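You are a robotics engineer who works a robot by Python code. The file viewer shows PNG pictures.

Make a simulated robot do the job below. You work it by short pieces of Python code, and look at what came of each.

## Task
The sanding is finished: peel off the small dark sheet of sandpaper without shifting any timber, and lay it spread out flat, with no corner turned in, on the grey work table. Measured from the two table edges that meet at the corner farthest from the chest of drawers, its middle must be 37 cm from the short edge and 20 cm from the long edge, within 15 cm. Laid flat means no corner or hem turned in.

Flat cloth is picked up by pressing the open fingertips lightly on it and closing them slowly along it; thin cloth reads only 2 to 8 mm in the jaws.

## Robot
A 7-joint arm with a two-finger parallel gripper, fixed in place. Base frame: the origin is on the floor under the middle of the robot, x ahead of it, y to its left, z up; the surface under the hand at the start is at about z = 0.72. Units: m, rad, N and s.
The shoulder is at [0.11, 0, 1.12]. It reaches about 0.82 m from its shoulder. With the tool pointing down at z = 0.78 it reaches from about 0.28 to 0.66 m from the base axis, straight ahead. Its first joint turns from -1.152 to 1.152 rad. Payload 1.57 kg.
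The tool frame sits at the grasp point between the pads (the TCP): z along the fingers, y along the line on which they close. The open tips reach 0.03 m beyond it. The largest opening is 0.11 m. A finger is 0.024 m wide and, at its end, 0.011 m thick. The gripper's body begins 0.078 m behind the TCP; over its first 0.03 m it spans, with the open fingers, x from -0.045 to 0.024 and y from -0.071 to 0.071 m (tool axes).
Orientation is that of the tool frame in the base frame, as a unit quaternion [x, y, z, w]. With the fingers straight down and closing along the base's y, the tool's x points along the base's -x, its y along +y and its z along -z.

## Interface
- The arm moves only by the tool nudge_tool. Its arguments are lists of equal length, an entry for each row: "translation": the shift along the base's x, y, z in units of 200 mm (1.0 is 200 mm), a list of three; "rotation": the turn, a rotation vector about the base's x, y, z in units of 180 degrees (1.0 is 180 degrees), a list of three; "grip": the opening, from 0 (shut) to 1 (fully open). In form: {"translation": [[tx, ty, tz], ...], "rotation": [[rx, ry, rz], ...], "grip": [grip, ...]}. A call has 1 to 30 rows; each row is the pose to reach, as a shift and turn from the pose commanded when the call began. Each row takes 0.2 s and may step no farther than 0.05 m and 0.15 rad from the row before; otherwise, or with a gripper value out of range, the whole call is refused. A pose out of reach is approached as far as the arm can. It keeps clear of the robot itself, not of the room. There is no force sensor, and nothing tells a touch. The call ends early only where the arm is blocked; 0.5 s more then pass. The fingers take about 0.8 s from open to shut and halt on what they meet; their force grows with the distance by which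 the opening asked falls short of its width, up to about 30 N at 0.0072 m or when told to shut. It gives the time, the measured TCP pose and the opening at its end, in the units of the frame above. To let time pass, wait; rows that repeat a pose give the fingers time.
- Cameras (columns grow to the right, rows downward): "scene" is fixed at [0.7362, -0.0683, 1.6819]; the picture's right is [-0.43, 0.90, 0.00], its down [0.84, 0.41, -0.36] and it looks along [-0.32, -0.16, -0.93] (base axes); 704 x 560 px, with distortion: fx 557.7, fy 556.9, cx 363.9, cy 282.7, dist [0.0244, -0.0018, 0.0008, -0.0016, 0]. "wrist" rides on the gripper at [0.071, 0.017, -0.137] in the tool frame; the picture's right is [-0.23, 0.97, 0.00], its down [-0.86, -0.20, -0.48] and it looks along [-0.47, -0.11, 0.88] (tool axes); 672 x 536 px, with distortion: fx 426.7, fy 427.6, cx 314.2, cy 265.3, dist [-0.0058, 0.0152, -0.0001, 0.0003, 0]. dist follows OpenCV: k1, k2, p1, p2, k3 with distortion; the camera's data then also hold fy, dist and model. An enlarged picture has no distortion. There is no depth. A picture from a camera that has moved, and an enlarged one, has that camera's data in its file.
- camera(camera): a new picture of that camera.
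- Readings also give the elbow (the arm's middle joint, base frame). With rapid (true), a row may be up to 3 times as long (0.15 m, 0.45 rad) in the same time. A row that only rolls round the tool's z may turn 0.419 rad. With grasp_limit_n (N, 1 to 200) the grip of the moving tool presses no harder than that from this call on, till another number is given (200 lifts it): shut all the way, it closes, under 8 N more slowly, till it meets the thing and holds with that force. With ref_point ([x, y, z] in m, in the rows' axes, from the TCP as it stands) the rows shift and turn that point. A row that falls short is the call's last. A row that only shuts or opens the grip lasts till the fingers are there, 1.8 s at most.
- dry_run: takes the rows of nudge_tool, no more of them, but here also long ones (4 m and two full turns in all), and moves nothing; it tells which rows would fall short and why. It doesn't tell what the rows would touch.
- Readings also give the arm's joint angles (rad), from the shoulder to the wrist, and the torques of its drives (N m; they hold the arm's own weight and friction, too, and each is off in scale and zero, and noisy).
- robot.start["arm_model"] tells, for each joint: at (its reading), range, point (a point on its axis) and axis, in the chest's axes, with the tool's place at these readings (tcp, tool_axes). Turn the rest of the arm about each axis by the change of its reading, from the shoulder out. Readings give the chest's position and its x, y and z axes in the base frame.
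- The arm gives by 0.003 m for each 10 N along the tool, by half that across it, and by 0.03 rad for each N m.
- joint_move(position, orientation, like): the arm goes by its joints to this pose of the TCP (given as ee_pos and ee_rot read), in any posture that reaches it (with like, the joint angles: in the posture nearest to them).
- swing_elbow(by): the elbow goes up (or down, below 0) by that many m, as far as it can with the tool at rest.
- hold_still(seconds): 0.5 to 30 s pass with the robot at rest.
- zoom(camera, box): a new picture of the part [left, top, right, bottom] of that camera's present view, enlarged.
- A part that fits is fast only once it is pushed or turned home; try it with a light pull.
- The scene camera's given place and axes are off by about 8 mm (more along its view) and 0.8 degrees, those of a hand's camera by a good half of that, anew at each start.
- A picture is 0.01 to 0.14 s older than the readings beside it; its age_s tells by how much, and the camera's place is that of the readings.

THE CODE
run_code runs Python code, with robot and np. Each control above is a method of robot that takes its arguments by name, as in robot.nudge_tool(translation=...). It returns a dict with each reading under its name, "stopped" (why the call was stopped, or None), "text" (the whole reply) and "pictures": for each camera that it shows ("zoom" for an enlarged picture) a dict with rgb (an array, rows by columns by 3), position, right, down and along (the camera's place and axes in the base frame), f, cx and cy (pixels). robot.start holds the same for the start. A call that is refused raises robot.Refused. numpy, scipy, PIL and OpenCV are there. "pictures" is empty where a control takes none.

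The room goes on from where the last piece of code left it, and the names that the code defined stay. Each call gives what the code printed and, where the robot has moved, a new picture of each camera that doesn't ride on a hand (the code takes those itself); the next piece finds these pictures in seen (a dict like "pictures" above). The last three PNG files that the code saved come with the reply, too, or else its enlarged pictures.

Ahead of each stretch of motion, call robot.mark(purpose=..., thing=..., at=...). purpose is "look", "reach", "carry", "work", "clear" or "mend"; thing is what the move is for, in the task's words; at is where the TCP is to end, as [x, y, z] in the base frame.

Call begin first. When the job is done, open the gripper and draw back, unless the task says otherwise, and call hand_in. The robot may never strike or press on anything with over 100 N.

Request:
begin()

```text
The code runs in /workdir/runs/start0.
t: 0.0
ee_pos: [0.3535, -0.1966, 1.0301]
ee_rot: [0.0, 1.0, 0.0, 0.0]
finger_gap: 0.1102
joint angles: [0.536, 0.309, 0.005, 2.114, -0.002, 0.719, -0.529]
joint torques: [0.04, -6.54, -0.06, -2.6, -0.38, -0.01, 0.04]
elbow: [0.2208, -0.0655, 1.4322]
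chest position: [0.1107, 0.0015, 1.119]
chest axes: [[1.0, 0.0004, 0.0], [-0.0004, 1.0, 0.0], [0.0, 0.0, 1.0]]
at 0 s; pictures: scene
```

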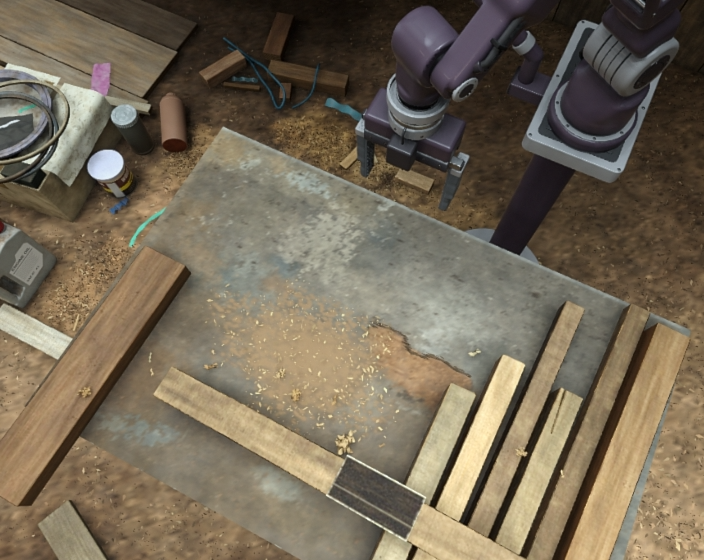

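```python
print(robot.start.keys())
for k,v in robot.start.items():
    if k not in('pictures','text'): print(k,v)
p=robot.start['pictures']['scene']
print({k:v for k,v in p.items() if k!='rgb'})
from PIL import Image
r=robot.zoom(camera='scene',box=[300,430,460,560]); Image.fromarray(r['pictures']['zoom']['rgb']).save('z1.png'); z1=r['pictures']['zoom']
print({k:v for k,v in z1.items() if k!='rgb'})
r=robot.camera(camera='wrist'); w0=r['pictures']['wrist'];Image.fromarray(w0['rgb']).save('w0.png')
print({k:v for k,v in w0.items() if k!='rgb'})
Image.fromarray(p['rgb']).resize((1408,1120),Image.LANCZOS).save('s0.png')
```

```text
dict_keys(['stopped', 'text', 't', 'ee_pos', 'ee_rot', 'finger_gap', 'joint angles', 'joint torques', 'elbow', 'chest position', 'chest axes', 'pictures', 'arm_model'])
stopped None
t 0.0
ee_pos [0.3535, -0.1966, 1.0301]
ee_rot [0.0, 1.0, 0.0, 0.0]
finger_gap 0.1102
joint angles [0.536, 0.309, 0.005, 2.114, -0.002, 0.719, -0.529]
joint torques [0.04, -6.54, -0.06, -2.6, -0.38, -0.01, 0.04]
elbow [0.2208, -0.0655, 1.4322]
chest position [0.1107, 0.0015, 1.119]
chest axes [[1.0, 0.0004, 0.0], [-0.0004, 1.0, 0.0], [0.0, 0.0, 1.0]]
arm_model {'at': [0.53512, 0.30945, 0.00436, 2.11359, -0.00209, 0.71838, -0.52971], 'range': [[-1.11701, 1.11701], [-1.46608, 2.05949], [-2.56563, 2.56563], [0.03491, 2.56563], [-2.86234, 2.86234], [-2.00713, 2.00713], [-3.00197, 3.00197]], 'point': [[0.0, 0.0, -0.114], [0.0, 0.0, 0.0], [0.0264, -0.0157, 0.0961], [0.1103, -0.0652, 0.3122], [0.172, -0.1014, 0.2713], [0.2427, -0.1965, 0.1466], [0.2427, -0.1965, 0.0826]], 'axis': [[0.0, 0.0, -1.0], [0.5099, 0.8602, 0.0], [0.262, -0.1553, 0.9525], [0.5063, 0.8624, 0.0013], [0.5682, -0.3324, -0.7527], [0.5049, 0.8632, 0.0], [0.0001, -0.0001, -1.0]], 'slides': [False, False, False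, False, False, False, False], 'tcp': [0.2428, -0.1965, -0.0904], 'tool_axes': [[-1.0, -0.0003, -0.0001], [-0.0003, 1.0, -0.0001], [0.0001, -0.0001, -1.0]]}
{'position': array([ 0.7362, -0.0683,  1.6819]), 'right': array([-0.434 ,  0.9009,  0.    ]), 'down': array([ 0.841 ,  0.4051, -0.3586]), 'along': array([-0.3231, -0.1556, -0.9335]), 'f': 557.7, 'cx': 363.9, 'cy': 282.7, 'fy': 556.9, 'dist': array([ 0.0244, -0.0018,  0.0008, -0.0016,  0.    ]), 'model': 'radial', 'age_s': 0.079}
{'position': array([ 0.7362, -0.0683,  1.6819]), 'right': array([-0.434 ,  0.9009,  0.    ]), 'down': array([ 0.841 ,  0.4051, -0.3586]), 'along': array([-0.3231, -0.1556, -0.9335]), 'f': 2439.8, 'cx': 281.3, 'cy': -643.4, 'age_s': 0.079}
{'position': array([ 0.2813, -0.1795,  1.1669]), 'right': array([ 2.261e-01,  9.741e-01, -2.000e-04]), 'down': array([ 0.8553, -0.1985,  0.4787]), 'along': array([ 0.4663, -0.1084, -0.878 ]), 'f': 426.7, 'cx': 314.2, 'cy': 265.3, 'fy': 427.6, 'dist': array([-0.0058,  0.0152, -0.0001,  0.0003,  0.    ]), 'model': 'radial', 'age_s': 0.029}
at 0 s; pictures: z1.png, w0.png, s0.png
```

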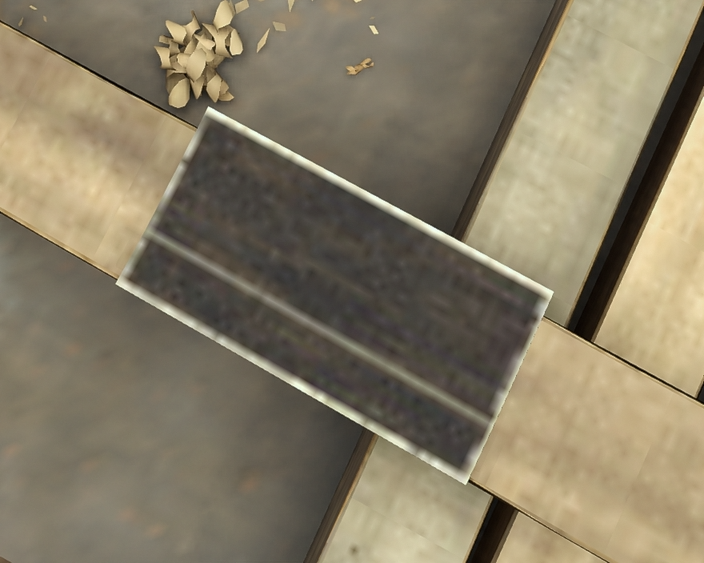

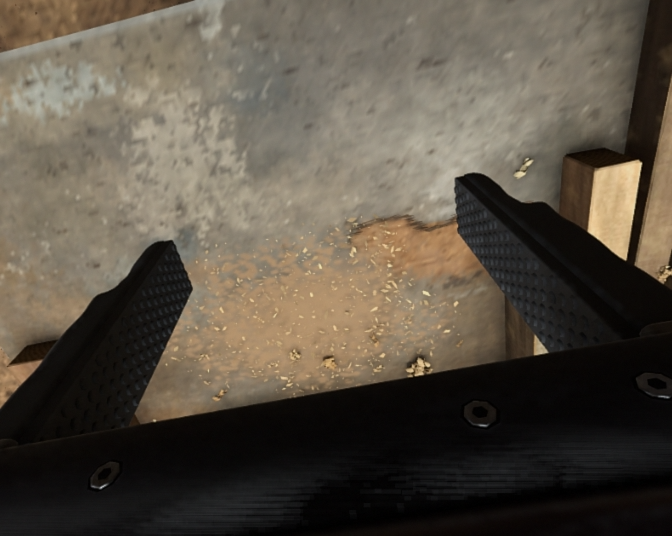

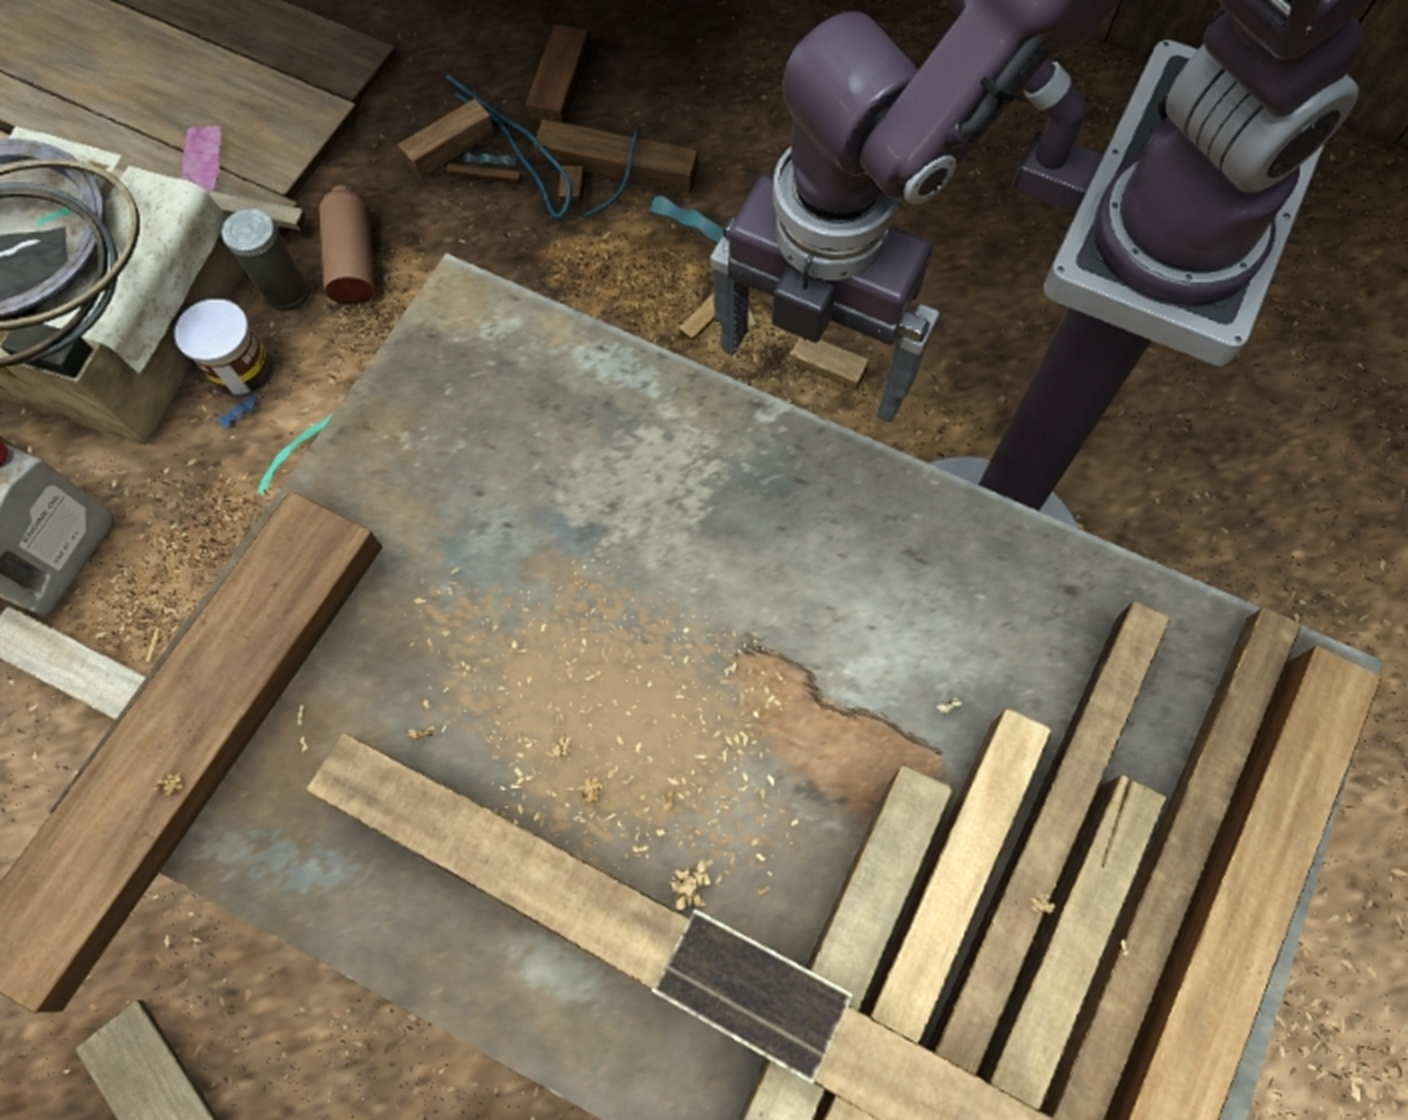

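```python
import cv2
def ray(p,u,v):
    f=p['f'];fy=p.get('fy',f)
    if 'dist' in p:
        K=np.array([[f,0,p['cx']],[0,fy,p['cy']],[0,0,1.]])
        x,y=cv2.undistortPoints(np.array([[[u,v]]],float),K,np.array(p['dist'],float))[0,0]
    else: x,y=(u-p['cx'])/f,(v-p['cy'])/fy
    d=np.array(p['along'])+x*np.array(p['right'])+y*np.array(p['down'])
    return np.array(p['position']),d/np.linalg.norm(d)
def atz(p,u,v,z):
    o,d=ray(p,u,v); return o+d*(z-o[2])/d[2]
def proj(p,X):
    X=np.array(X,float)-p['position']; c=np.array([X@p['right'],X@p['down'],X@p['along']])
    f=p['f'];fy=p.get('fy',f)
    K=np.array([[f,0,p['cx']],[0,fy,p['cy']],[0,0,1.]])
    return cv2.projectPoints(c[None],np.zeros(3),np.zeros(3),K,np.array(p.get('dist',np.zeros(5)),float))[0][0,0]
S0=p
for n,(u,v) in dict(c1=(223,127.5),c2=(690,330),left=(25,405),far1=(81,437),far2=(300,559),right=(628,555)).items(): print(n,atz(p,u,v,.72).round(3))
for z in (.76,.78,.8):
    print(z,[atz(z1,u,v,z).round(3) for u,v in [(208,107),(552,293),(466,484),(116,283)]])
def Z(cam,box,name,gam=1):
    r=robot.zoom(camera=cam,box=box)['pictures']['zoom']
    Image.fromarray((255*(r['rgb']/255.)**gam).astype('uint8')).save(name); return r
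Z('scene',[500,0,704,160],'a.png',.5);Z('scene',[0,0,260,220],'b.png',.7);Z('scene',[150,0,450,200],'c.png',.5)
```

```text
c1 [ 0.22  -0.639  0.72 ]
c2 [0.232 0.333 0.72 ]
left [ 0.85  -0.647  0.72 ]
far1 [ 0.853 -0.531  0.72 ]
far2 [ 0.858 -0.119  0.72 ]
right [0.632 0.334 0.72 ]
0.76 [array([ 0.691, -0.12 ,  0.76 ]), array([0.694, 0.018, 0.76 ]), array([0.764, 0.015, 0.76 ]), array([ 0.758, -0.122,  0.76 ])]
0.78 [array([ 0.692, -0.118,  0.78 ]), array([0.695, 0.016, 0.78 ]), array([0.763, 0.014, 0.78 ]), array([ 0.758, -0.121,  0.78 ])]
0.8 [array([ 0.693, -0.117,  0.8  ]), array([0.696, 0.014, 0.8  ]), array([0.762, 0.012, 0.8  ]), array([ 0.757, -0.12 ,  0.8  ])]
at 0 s; pictures: a.png, b.png, c.png
```

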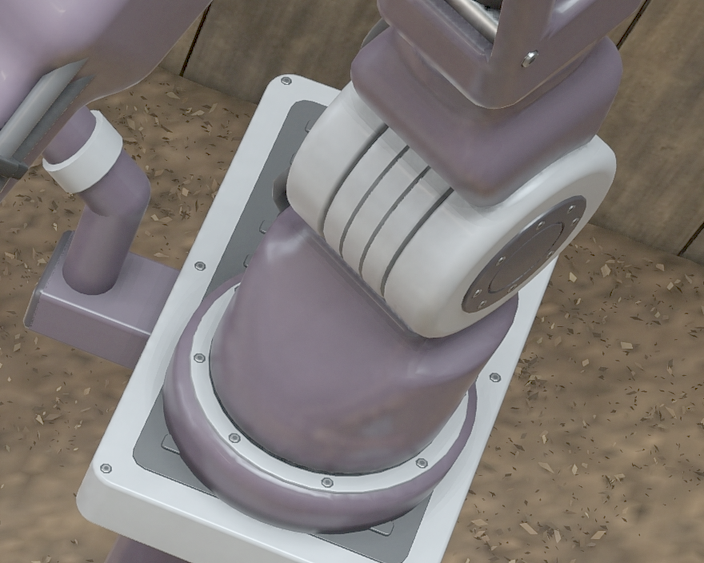

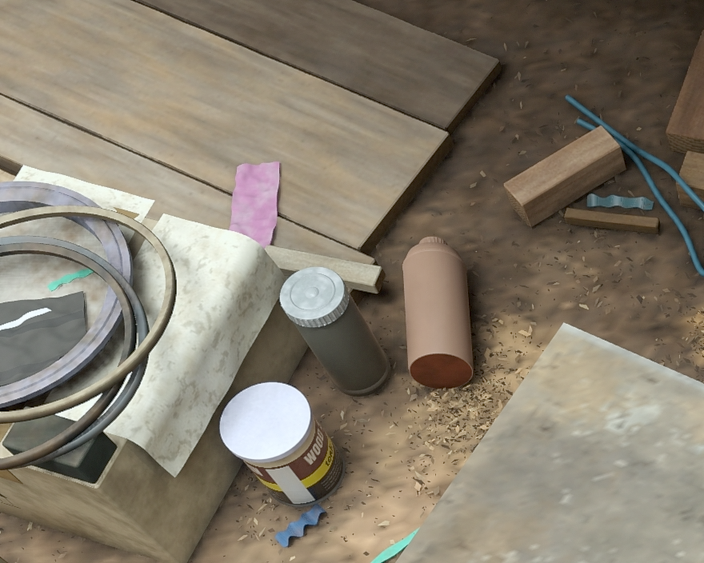

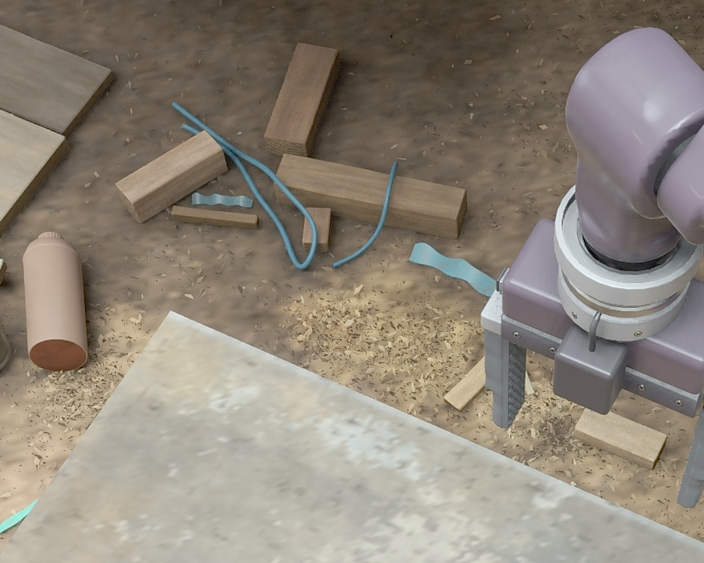

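```python
from scipy.spatial.transform import Rotation as Rot
for u,v in [(0,0),(352,0),(703,0),(703,280),(703,559),(352,559),(0,559),(0,280)]: print((u,v),atz(S0,u,v,0).round(2))
R0=Rot.from_quat([0,1,0,0])
def ori(tilt,yaw=0,roll=0):
    return Rot.from_euler('z',yaw,degrees=True)*Rot.from_euler('y',-tilt,degrees=True)*Rot.from_euler('x',roll,degrees=True)*R0
cur={'p':np.array([0.3535,-0.1966,1.0301]),'R':R0,'g':1.0}
def rows(poses):
    return dict(translation=[((np.array(p)-cur['p'])/.2).tolist() for p,R,g in poses],rotation=[((R*cur['R'].inv()).as_rotvec()/np.pi).tolist() for p,R,g in poses],grip=[float(g) for p,R,g in poses])
for t in (5,10,13,16,20):
    r=robot.dry_run(**rows([([.6,-.08,.95],ori(25),.6),([.725,-.03,.80],ori(t),.5)])); print(t,r['text'])
Z('scene',[130,340,370,530],'a.png',.8);Z('scene',[400,380,640,560],'b.png',.8);Z('scene',[0,380,220,560],'c.png',.8)
```

```text
(0, 0) [-0.3  -2.15  0.  ]
(352, 0) [-0.92 -0.92 -0.  ]
(703, 0) [-1.51  0.34  0.  ]
(703, 280) [-0.33  0.63  0.  ]
(703, 559) [0.47 0.82 0.  ]
(352, 559) [ 0.89 -0.03  0.  ]
(0, 559) [ 1.29 -0.88  0.  ]
(0, 280) [ 0.65 -1.4   0.  ]
5 would fall short: row 2 (row 2: the arm is stretched; short by 0.013 m and 0.017 rad; no clear posture reaches the last pose from here; it does with the tool turned by [0.0, -0.262, 0.0] rad about the base axes)
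10 every row is in reach
13 every row is in reach
16 every row is in reach
20 every row is in reach
at 0 s; pictures: scene, a.png, b.png, c.png
```

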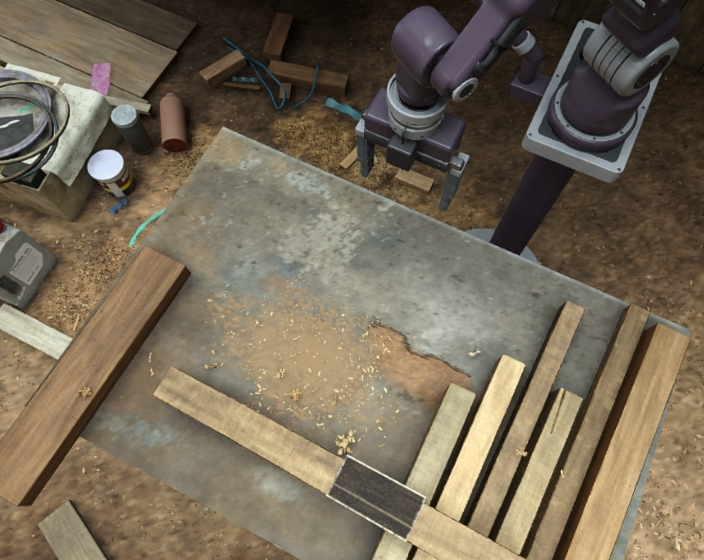

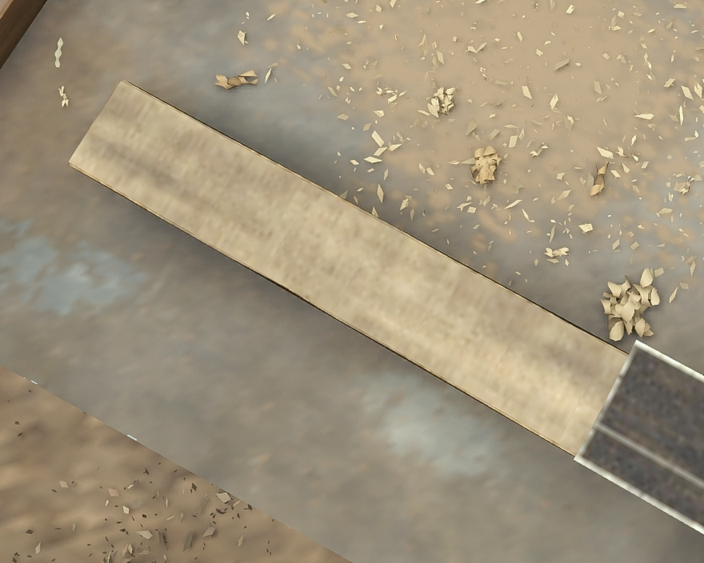

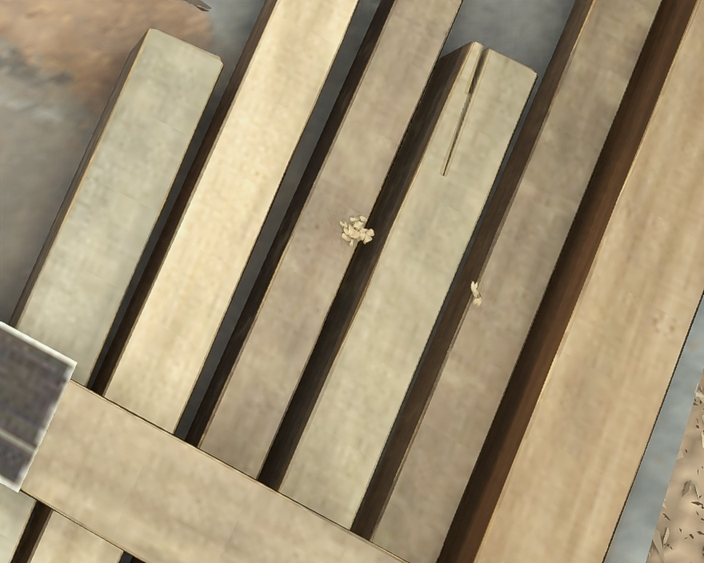

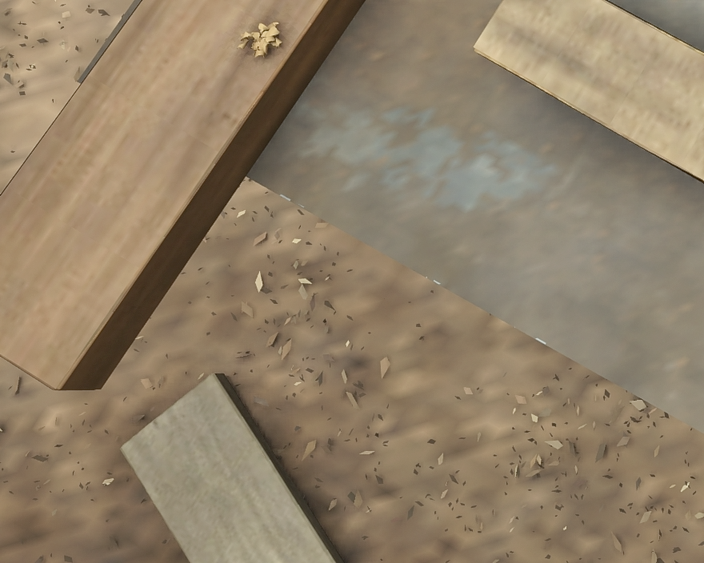

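```python
from scipy.spatial.transform import Slerp
from scipy.interpolate import PchipInterpolator
log=[]
def path(wps,step=.035,rstep=.11,nmin=2):
    P=[cur['p']]+[np.array(w[0],float) for w in wps];Rs=[cur['R']]+[w[1] for w in wps];G=[cur['g']]+[w[2] for w in wps]
    V=np.array([np.r_[p,(R*cur['R'].inv()).as_rotvec(),g] for p,R,g in zip(P,Rs,G)])
    d=np.diff(V,axis=0);L=np.maximum(np.maximum(np.linalg.norm(d[:,:3],axis=1)/step,np.linalg.norm(d[:,3:6],axis=1)/rstep),1e-3)
    s=np.r_[0,np.cumsum(L)];n=max(nmin,int(np.ceil(s[-1]*1.25)))
    f=PchipInterpolator(s,V)
    t=np.arange(1,n+1)/n; e=.5*t+.5*(3*t**2-2*t**3)
    return [(v[:3],Rot.from_rotvec(v[3:6])*cur['R'],float(np.clip(v[6],0,1))) for v in f(e*s[-1])]
def send(poses,**kw):
    r=robot.nudge_tool(**rows(poses),**kw)
    cur['p'],cur['R'],cur['g']=np.array(poses[-1][0],float),poses[-1][1],poses[-1][2]
    log.append(r)
    print({k:r[k] for k in('stopped','t','ee_pos','ee_rot','finger_gap','joint angles','joint torques')})
    return r
def go(wps,step=.035,rstep=.11,nmin=2,**kw): return send(path(wps,step,rstep,nmin),**kw)
def W(name,gam=1,sc=2):
    w=robot.camera(camera='wrist')['pictures']['wrist']
    im=Image.fromarray((255*(w['rgb']/255.)**gam).astype('uint8')); im.resize((im.width*sc,im.height*sc),Image.LANCZOS).save(name); return w
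robot.mark(purpose='look',thing='the chest of drawers and the sheet of sandpaper',at=[.61,-.06,.97])
r=go([([.61,-.06,.97],ori(40),1)])
w1=W('w1.png',.75)
```

```text
{'stopped': None, 't': 2.6, 'ee_pos': [0.6075, -0.0603, 0.9701], 'ee_rot': [0.001, 0.94, 0.0, 0.34], 'finger_gap': 0.1102, 'joint angles': [0.178, 0.67, 0.182, 2.019, 0.274, -0.243, -0.361], 'joint torques': [0.4, -9.79, 0.54, -2.14, -0.38, -0.8, 0.05]}
at 3 s; pictures: scene, w1.png
```

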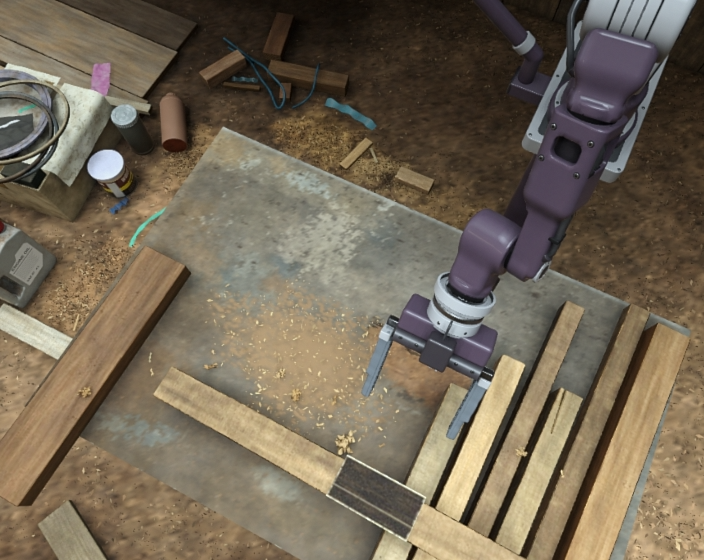

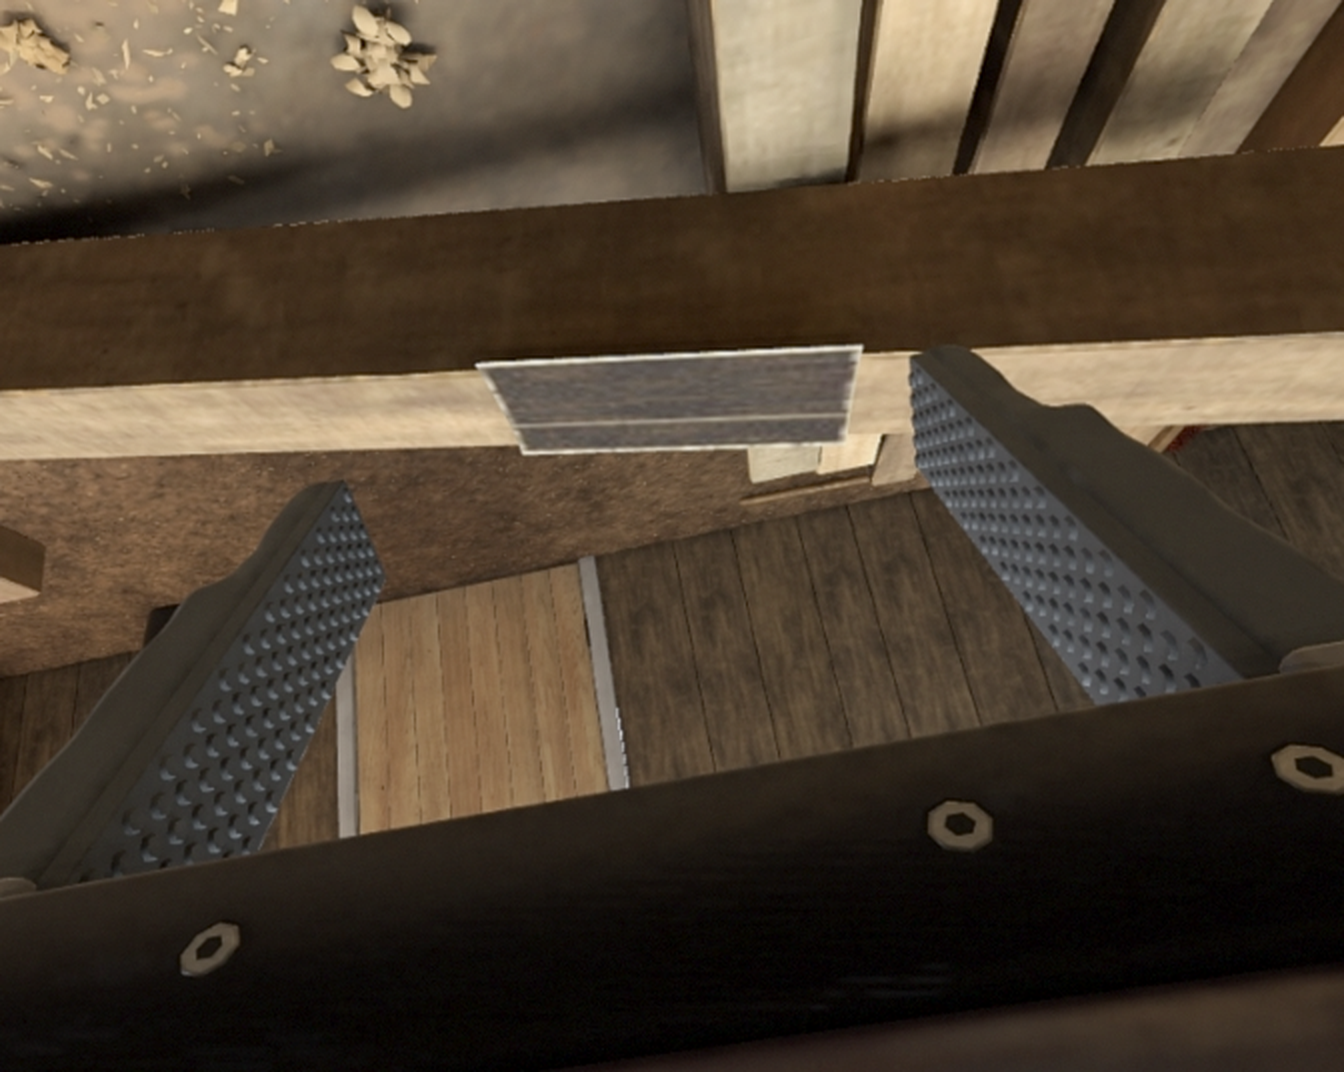

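```python
def tri(obs):
    A=np.zeros((3,3));b=np.zeros(3);rs=[]
    for p,u,v in obs:
        o,d=ray(p,u,v);M=np.eye(3)-np.outer(d,d);A+=M;b+=M@o;rs.append((o,M))
    X=np.linalg.solve(A,b);return X,[round(float(np.linalg.norm(M@(X-o))),4) for o,M in rs]
for a,b in zip([(208,107),(552,293),(466,484),(116,283)],[(475,364),(863,345),(843,443),(522,454)]):
    print(tri([(z1,*a),(w1,b[0]/2-.25,b[1]/2-.25)]))
for u,v in [(590,558),(380,603),(0,680),(165,608),(1200,428),(1150,450),(745,500),(870,478),(1344,422)]:
    print((u,v),atz(w1,u/2,v/2,0).round(2))
wa=Z('wrist',[520,170,672,290],'a.png',.6);wb=Z('wrist',[0,240,160,380],'b.png',.6);wc=Z('wrist',[225,140,475,290],'c.png',.8)
```

```text
(array([ 0.69622597, -0.11295589,  0.86640716]), [0.0007, 0.0007])
(array([0.70000701, 0.00751507, 0.8893695 ]), [0.002, 0.002])
(array([0.75950517, 0.00459855, 0.8924789 ]), [0.0012, 0.0012])
(array([ 0.75580373, -0.11528911,  0.87008192]), [0.0007, 0.0007])
(590, 558) [ 3.15 -0.51  0.  ]
(380, 603) [ 3.17 -1.28  0.  ]
(0, 680) [ 3.17 -2.78  0.  ]
(165, 608) [ 2.83 -1.86  0.  ]
(1200, 428) [3.11 1.45 0.  ]
(1150, 450) [3.21 1.34 0.  ]
(745, 500) [2.93 0.04 0.  ]
(870, 478) [2.96 0.42 0.  ]
(1344, 422) [3.31 1.98 0.  ]
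at 3 s; pictures: a.png, b.png, c.png
```

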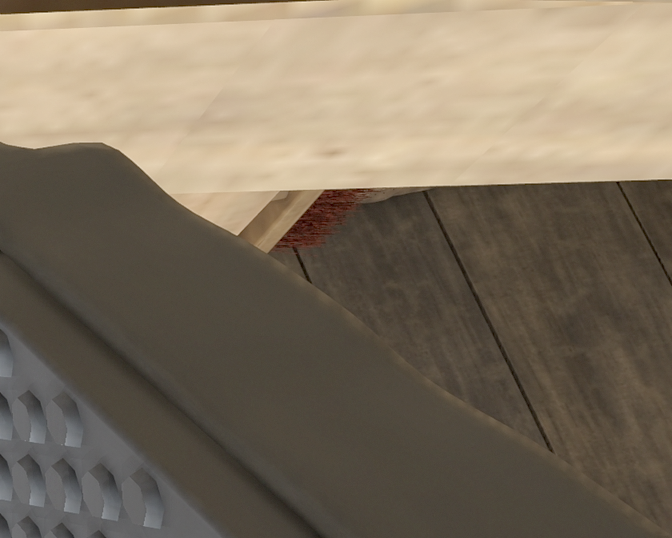

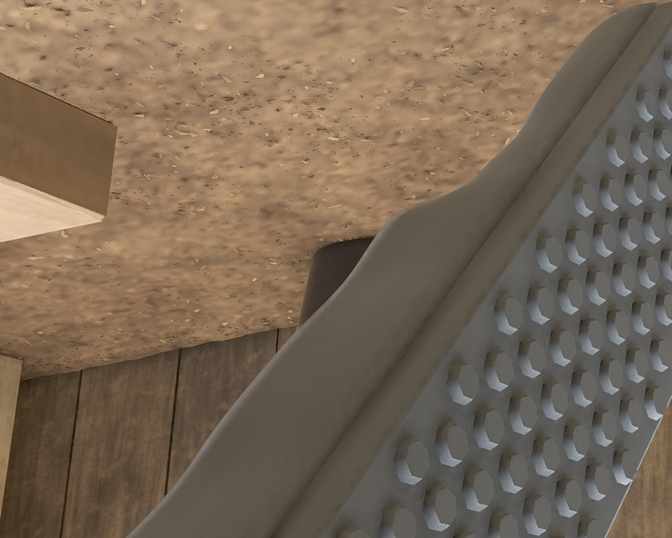

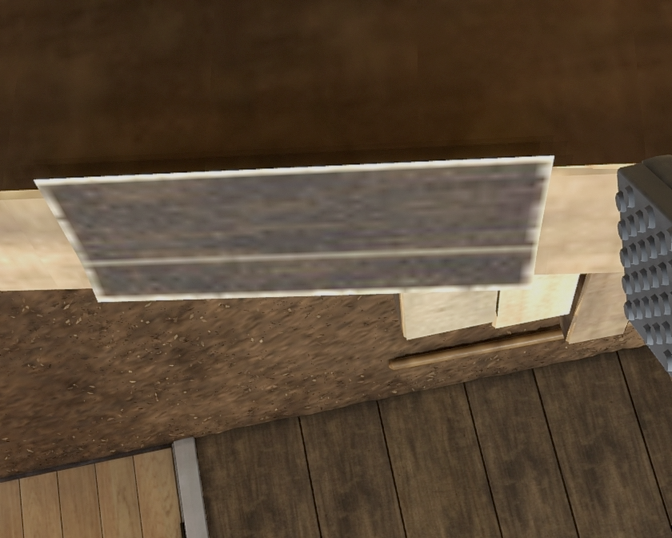

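```python
wa=Z('wrist',[0,310,100,410],'a.png',.6)
for u,v in [(4,326),(0,325),(0,366)]:
    o,d=ray(w1,u,v);print(atz(w1,u,v,0).round(2),d.round(3))
wb=Z('scene',[270,0,520,120],'b.png',.4)
wb=Z('scene',[600,300,704,560],'c.png',.7)
```

```text
[ 2.92 -2.51  0.  ] [ 0.676 -0.68  -0.284]
[ 2.89 -2.51  0.  ] [ 0.671 -0.684 -0.285]
[ 3.81 -3.39  0.  ] [ 0.69  -0.691 -0.213]
at 3 s; pictures: a.png, b.png, c.png
```

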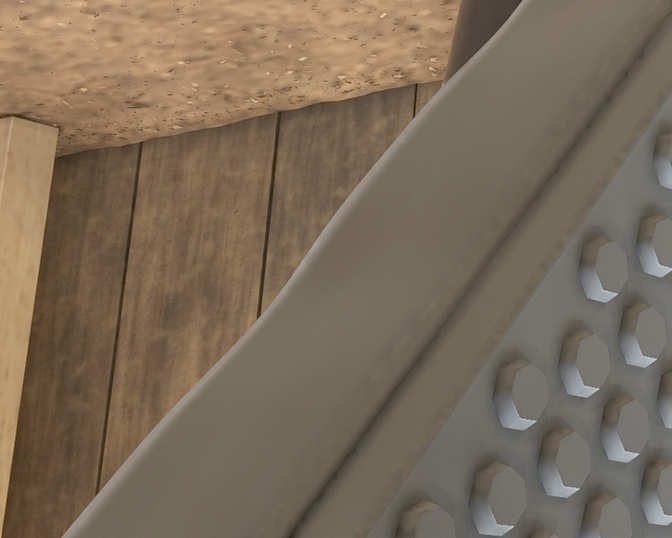

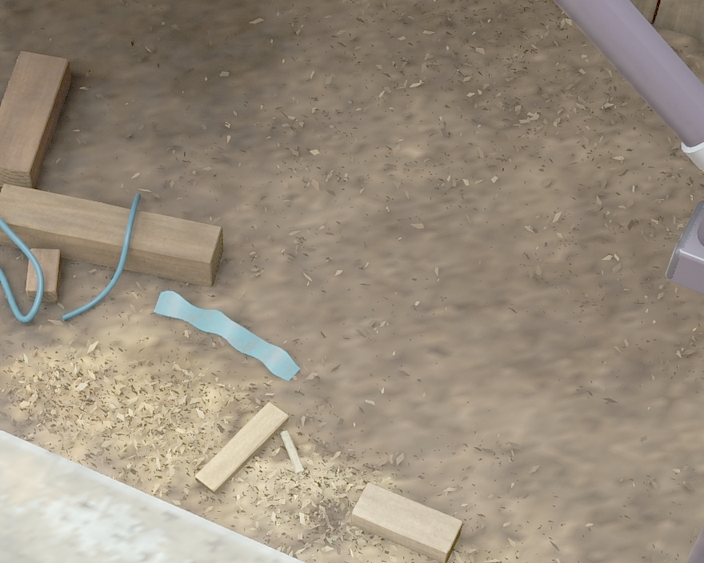

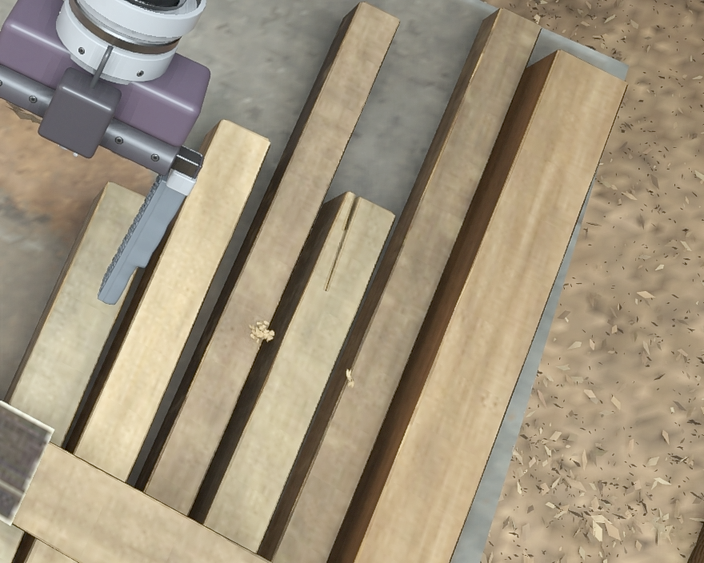

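```python
wb=Z('scene',[640,500,704,560],'c.png',.6)
for yaw,t,pp in [(55,40,[.61,-.0,1.0]),(60,45,[.6,-.03,1.02]),(-55,40,[.61,-.06,1.0])]:
    print(yaw,robot.dry_run(**rows([(pp,ori(t,yaw),1)]))['text'])
```

```text
55 every row is in reach
60 every row is in reach
-55 every row is in reach
at 3 s; pictures: scene, c.png
```

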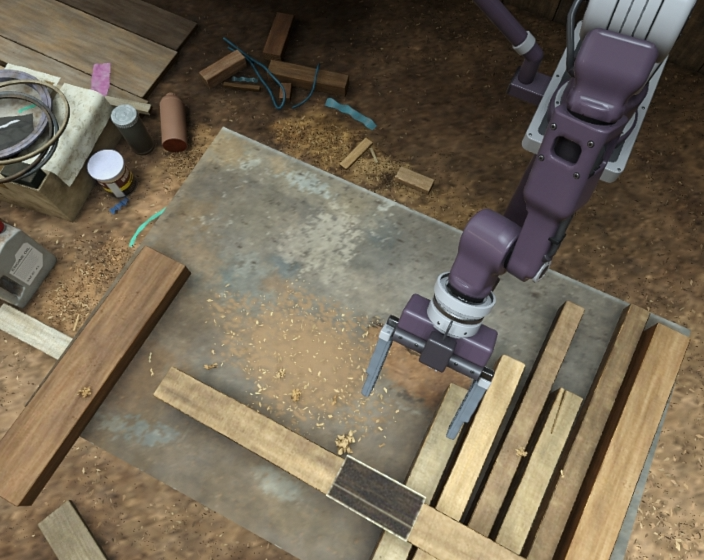

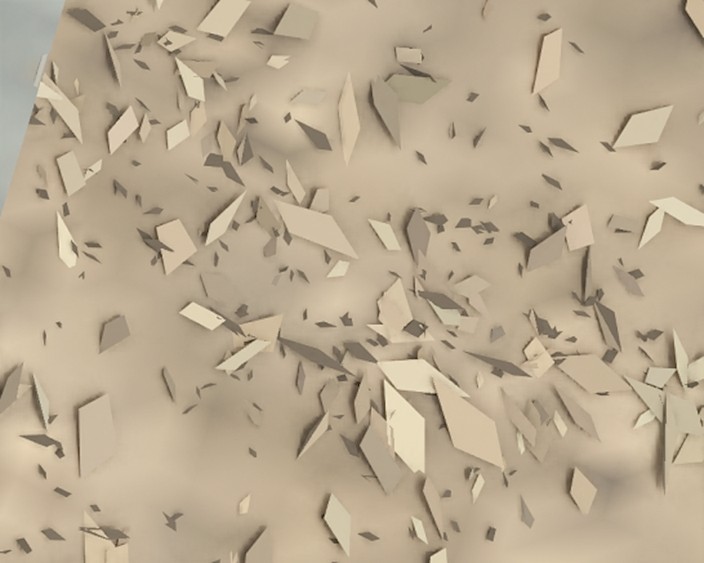

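```python
robot.mark(purpose='look',thing='the chest of drawers',at=[.58,.02,1.02])
r=go([([.58,.02,1.02],ori(42,65),1)],rstep=.115)
w2=W('w2.png',.7)
```

```text
{'stopped': None, 't': 5.7, 'ee_pos': [0.5778, 0.0213, 1.0203], 'ee_rot': [-0.503, 0.787, 0.192, 0.302], 'finger_gap': 0.1102, 'joint angles': [0.93, 0.984, 1.26, 1.81, -0.463, 0.581, -0.843], 'joint torques': [0.52, -8.42, 4.64, -2.17, -0.17, -0.52, 0.01]}
at 6 s; pictures: scene, w2.png
```

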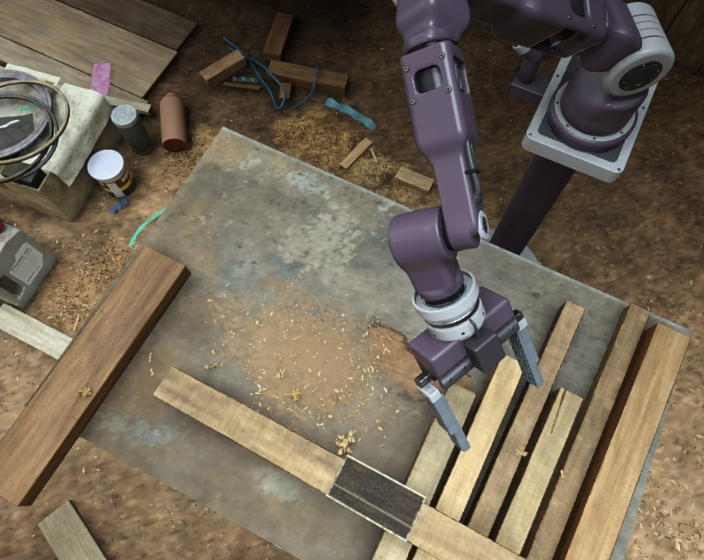

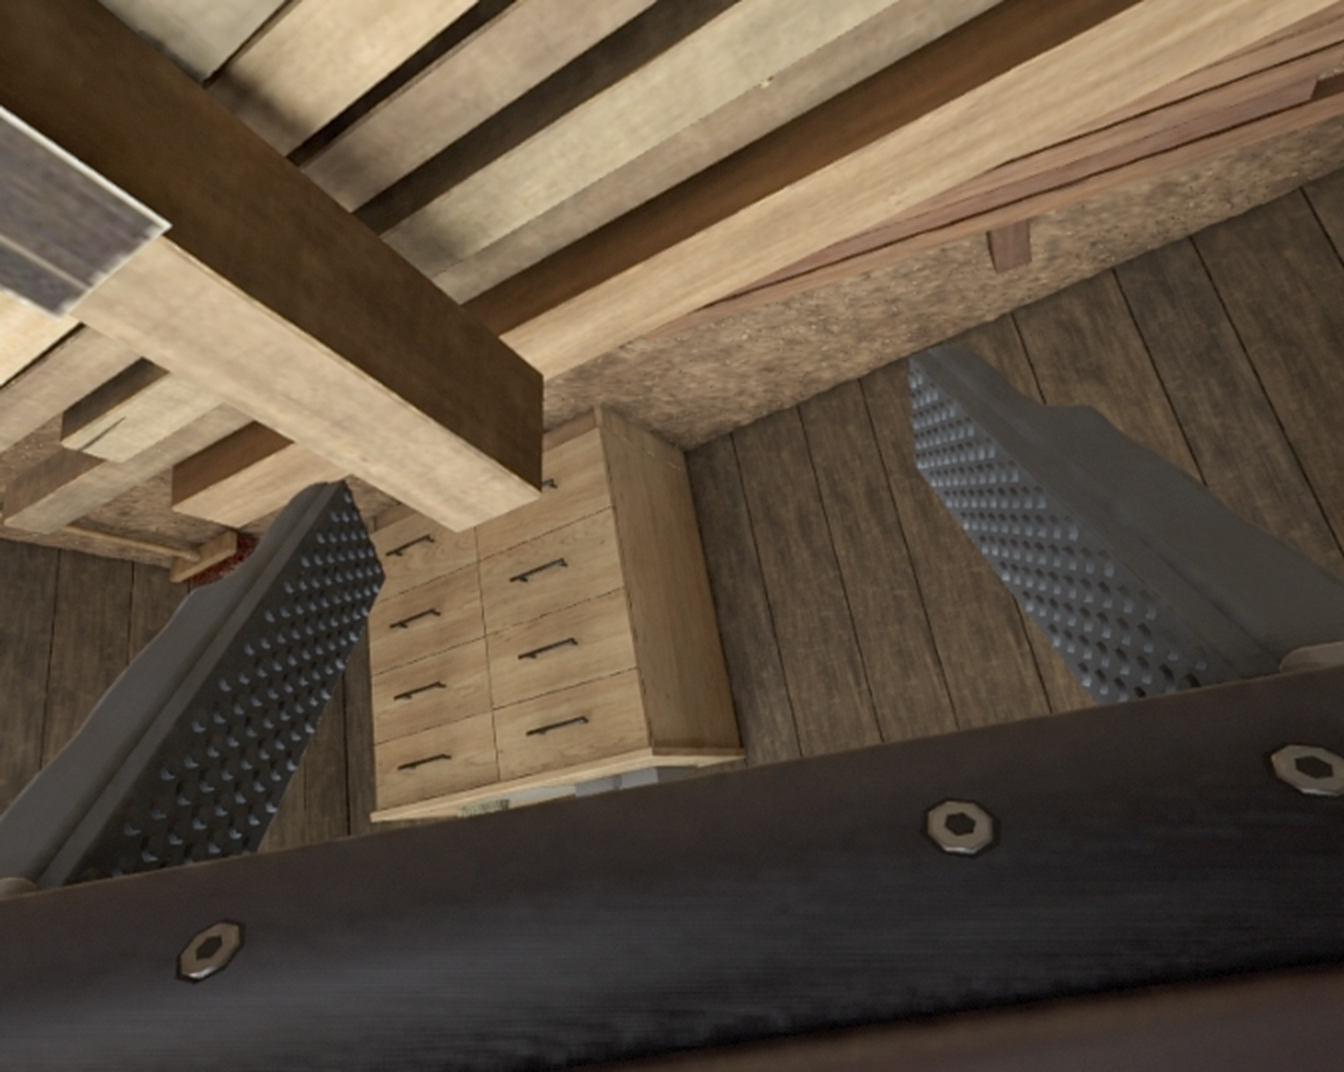

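```python
for u,v in [(598,406),(686,450),(375,520)]: print(atz(w2,u/2,v/2,0).round(2))
wd=Z('wrist',[0,40,150,180],'a.png',.8)
for a,b,c in [((552,293),(863,345),(171,225)),((466,484),(843,443),(58,317))]:
    print(tri([(z1,*a),(w1,b[0]/2-.25,b[1]/2-.25),(w2,c[0]/2-.25,c[1]/2-.25)]),tri([(w1,b[0]/2-.25,b[1]/2-.25),(w2,c[0]/2-.25,c[1]/2-.25)]))
for a,b in zip([(208,107),(552,293),(466,484),(116,283)],[(34,180),(554,155),(531,291),(98,302)]):
    print(tri([(z1,*a),(wc,*b)]))
# table height from specks seen in scene and first wrist view
print(tri([(S0,474,352.5),(w0,524,167)]),tri([(S0,344.5,443),(w0,419,367),(w1,191,28)]),tri([(S0,295.5,395),(w0,330,362)]), tri([(S0,374,323),(w0,351,228)]))
Z('scene',[200,200,500,440],'b.png',.9)
```

```text
[1.56 1.56 0.  ]
[1.54 1.99 0.  ]
[2.47 1.59 0.  ]
(array([0.70175441, 0.00531394, 0.88927565]), [0.0014, 0.0045, 0.0053]) (array([0.72597419, 0.01358474, 0.8716791 ]), [0.0026, 0.0026])
(array([0.76092746, 0.00220176, 0.89221994]), [0.0017, 0.0038, 0.0053]) (array([0.7869747 , 0.00846857, 0.87748375]), [0.0029, 0.0029])
(array([ 0.69625969, -0.11283819,  0.86653602]), [0.0008, 0.0008])
(array([0.70002271, 0.0074564 , 0.88954463]), [0.0019, 0.0019])
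(array([0.75940301, 0.0047799 , 0.89434321]), [0.0016, 0.0016])
(array([ 0.75583329, -0.11503826,  0.87071431]), [0.0009, 0.0009])
(array([0.44497517, 0.00080465, 0.74121705]), [0.0011, 0.0011]) (array([ 0.67640174, -0.13164948,  0.74599882]), [0.0005, 0.0038, 0.0037]) (array([ 0.64280664, -0.24103473,  0.7500276 ]), [0.0019, 0.0019]) (array([ 0.47148219, -0.179525  ,  0.74018138]), [0.0033, 0.0033])
at 6 s; pictures: a.png, b.png
```

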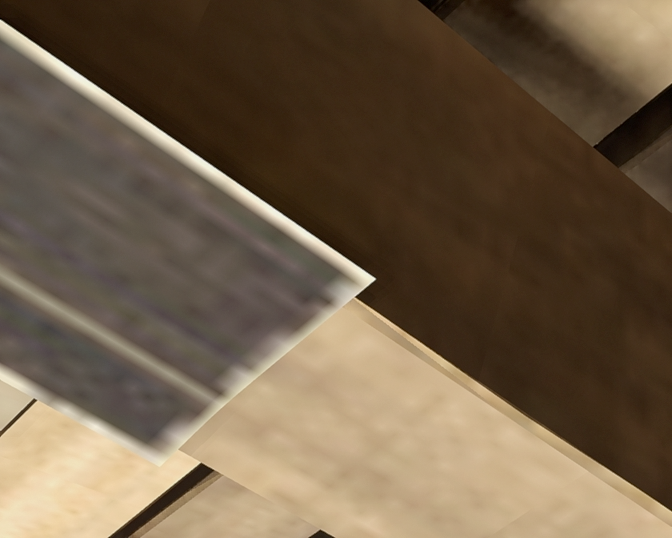

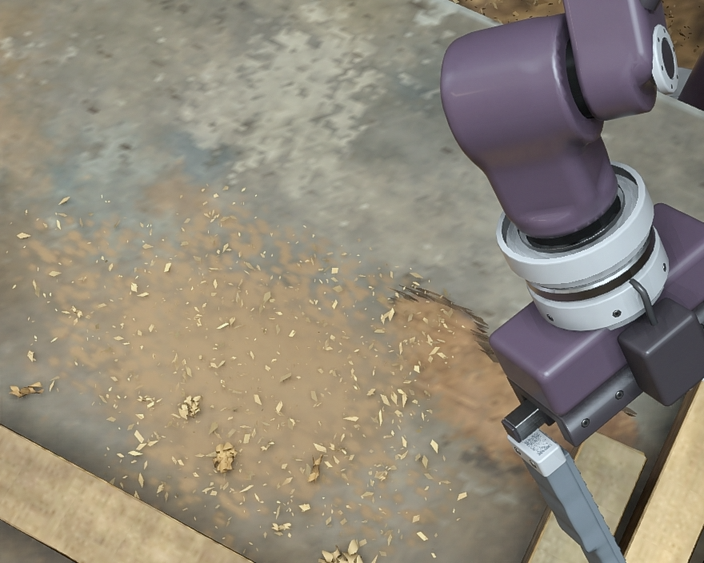

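```python
import os;print(os.listdir('.'))
def TP(r): return np.array(r['ee_pos']),Rot.from_quat(r['ee_rot'])
p2,R2=TP(log[-1])
S2=seen['scene']
for sy in(-1,1):
  for sx in (1,-1):
    X=p2+R2.apply([sx*.012,sy*.0551,.03]);print(sy,sx,(proj(w2,X)*2).round(1),proj(S2,X).round(1))
def mark(pic,pts,name,gam=.7):
    im=np.ascontiguousarray((255*(pic['rgb']/255.)**gam).astype('uint8'))
    for X in pts:
        u,v=proj(pic,X);cv2.circle(im,(int(round(u)),int(round(v))),2,(255,0,0),-1)
    Image.fromarray(im).save(name)
def tips(p,R,gap): return [p+R.apply([sx*.012,sy*(gap/2+t),.03]) for sx in(1,-1) for sy in (1,-1) for t in (0,.011)]
f2=Z('scene',[410,330,560,460],'a.png');mark(f2,tips(p2,R2,.1102),'a.png')
fl=Z('wrist',[120,220,240,316],'b.png');mark(fl,tips(p2,R2,.1102),'b.png',.5)
fr=Z('wrist',[420,155,540,251],'c.png');mark(fr,tips(p2,R2,.1102),'c.png',.5)
```

```text
['now.json', '.link', 's0.png', 'w2.png', '.new', 'a.png', '.mark', 'c.png', '.shown', 'z1.png', 'printed.txt', 'w0.png', 'pics', 'w1.png', 'b.png']
-1 1 [374.4 457.7] [459.2 443.3]
-1 -1 [413.2 553.1] [472.  454.4]
1 1 [896.8 341.8] [524.4 384.8]
1 -1 [906.  450.7] [538.7 393.8]
at 6 s; pictures: a.png, b.png, c.png
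```

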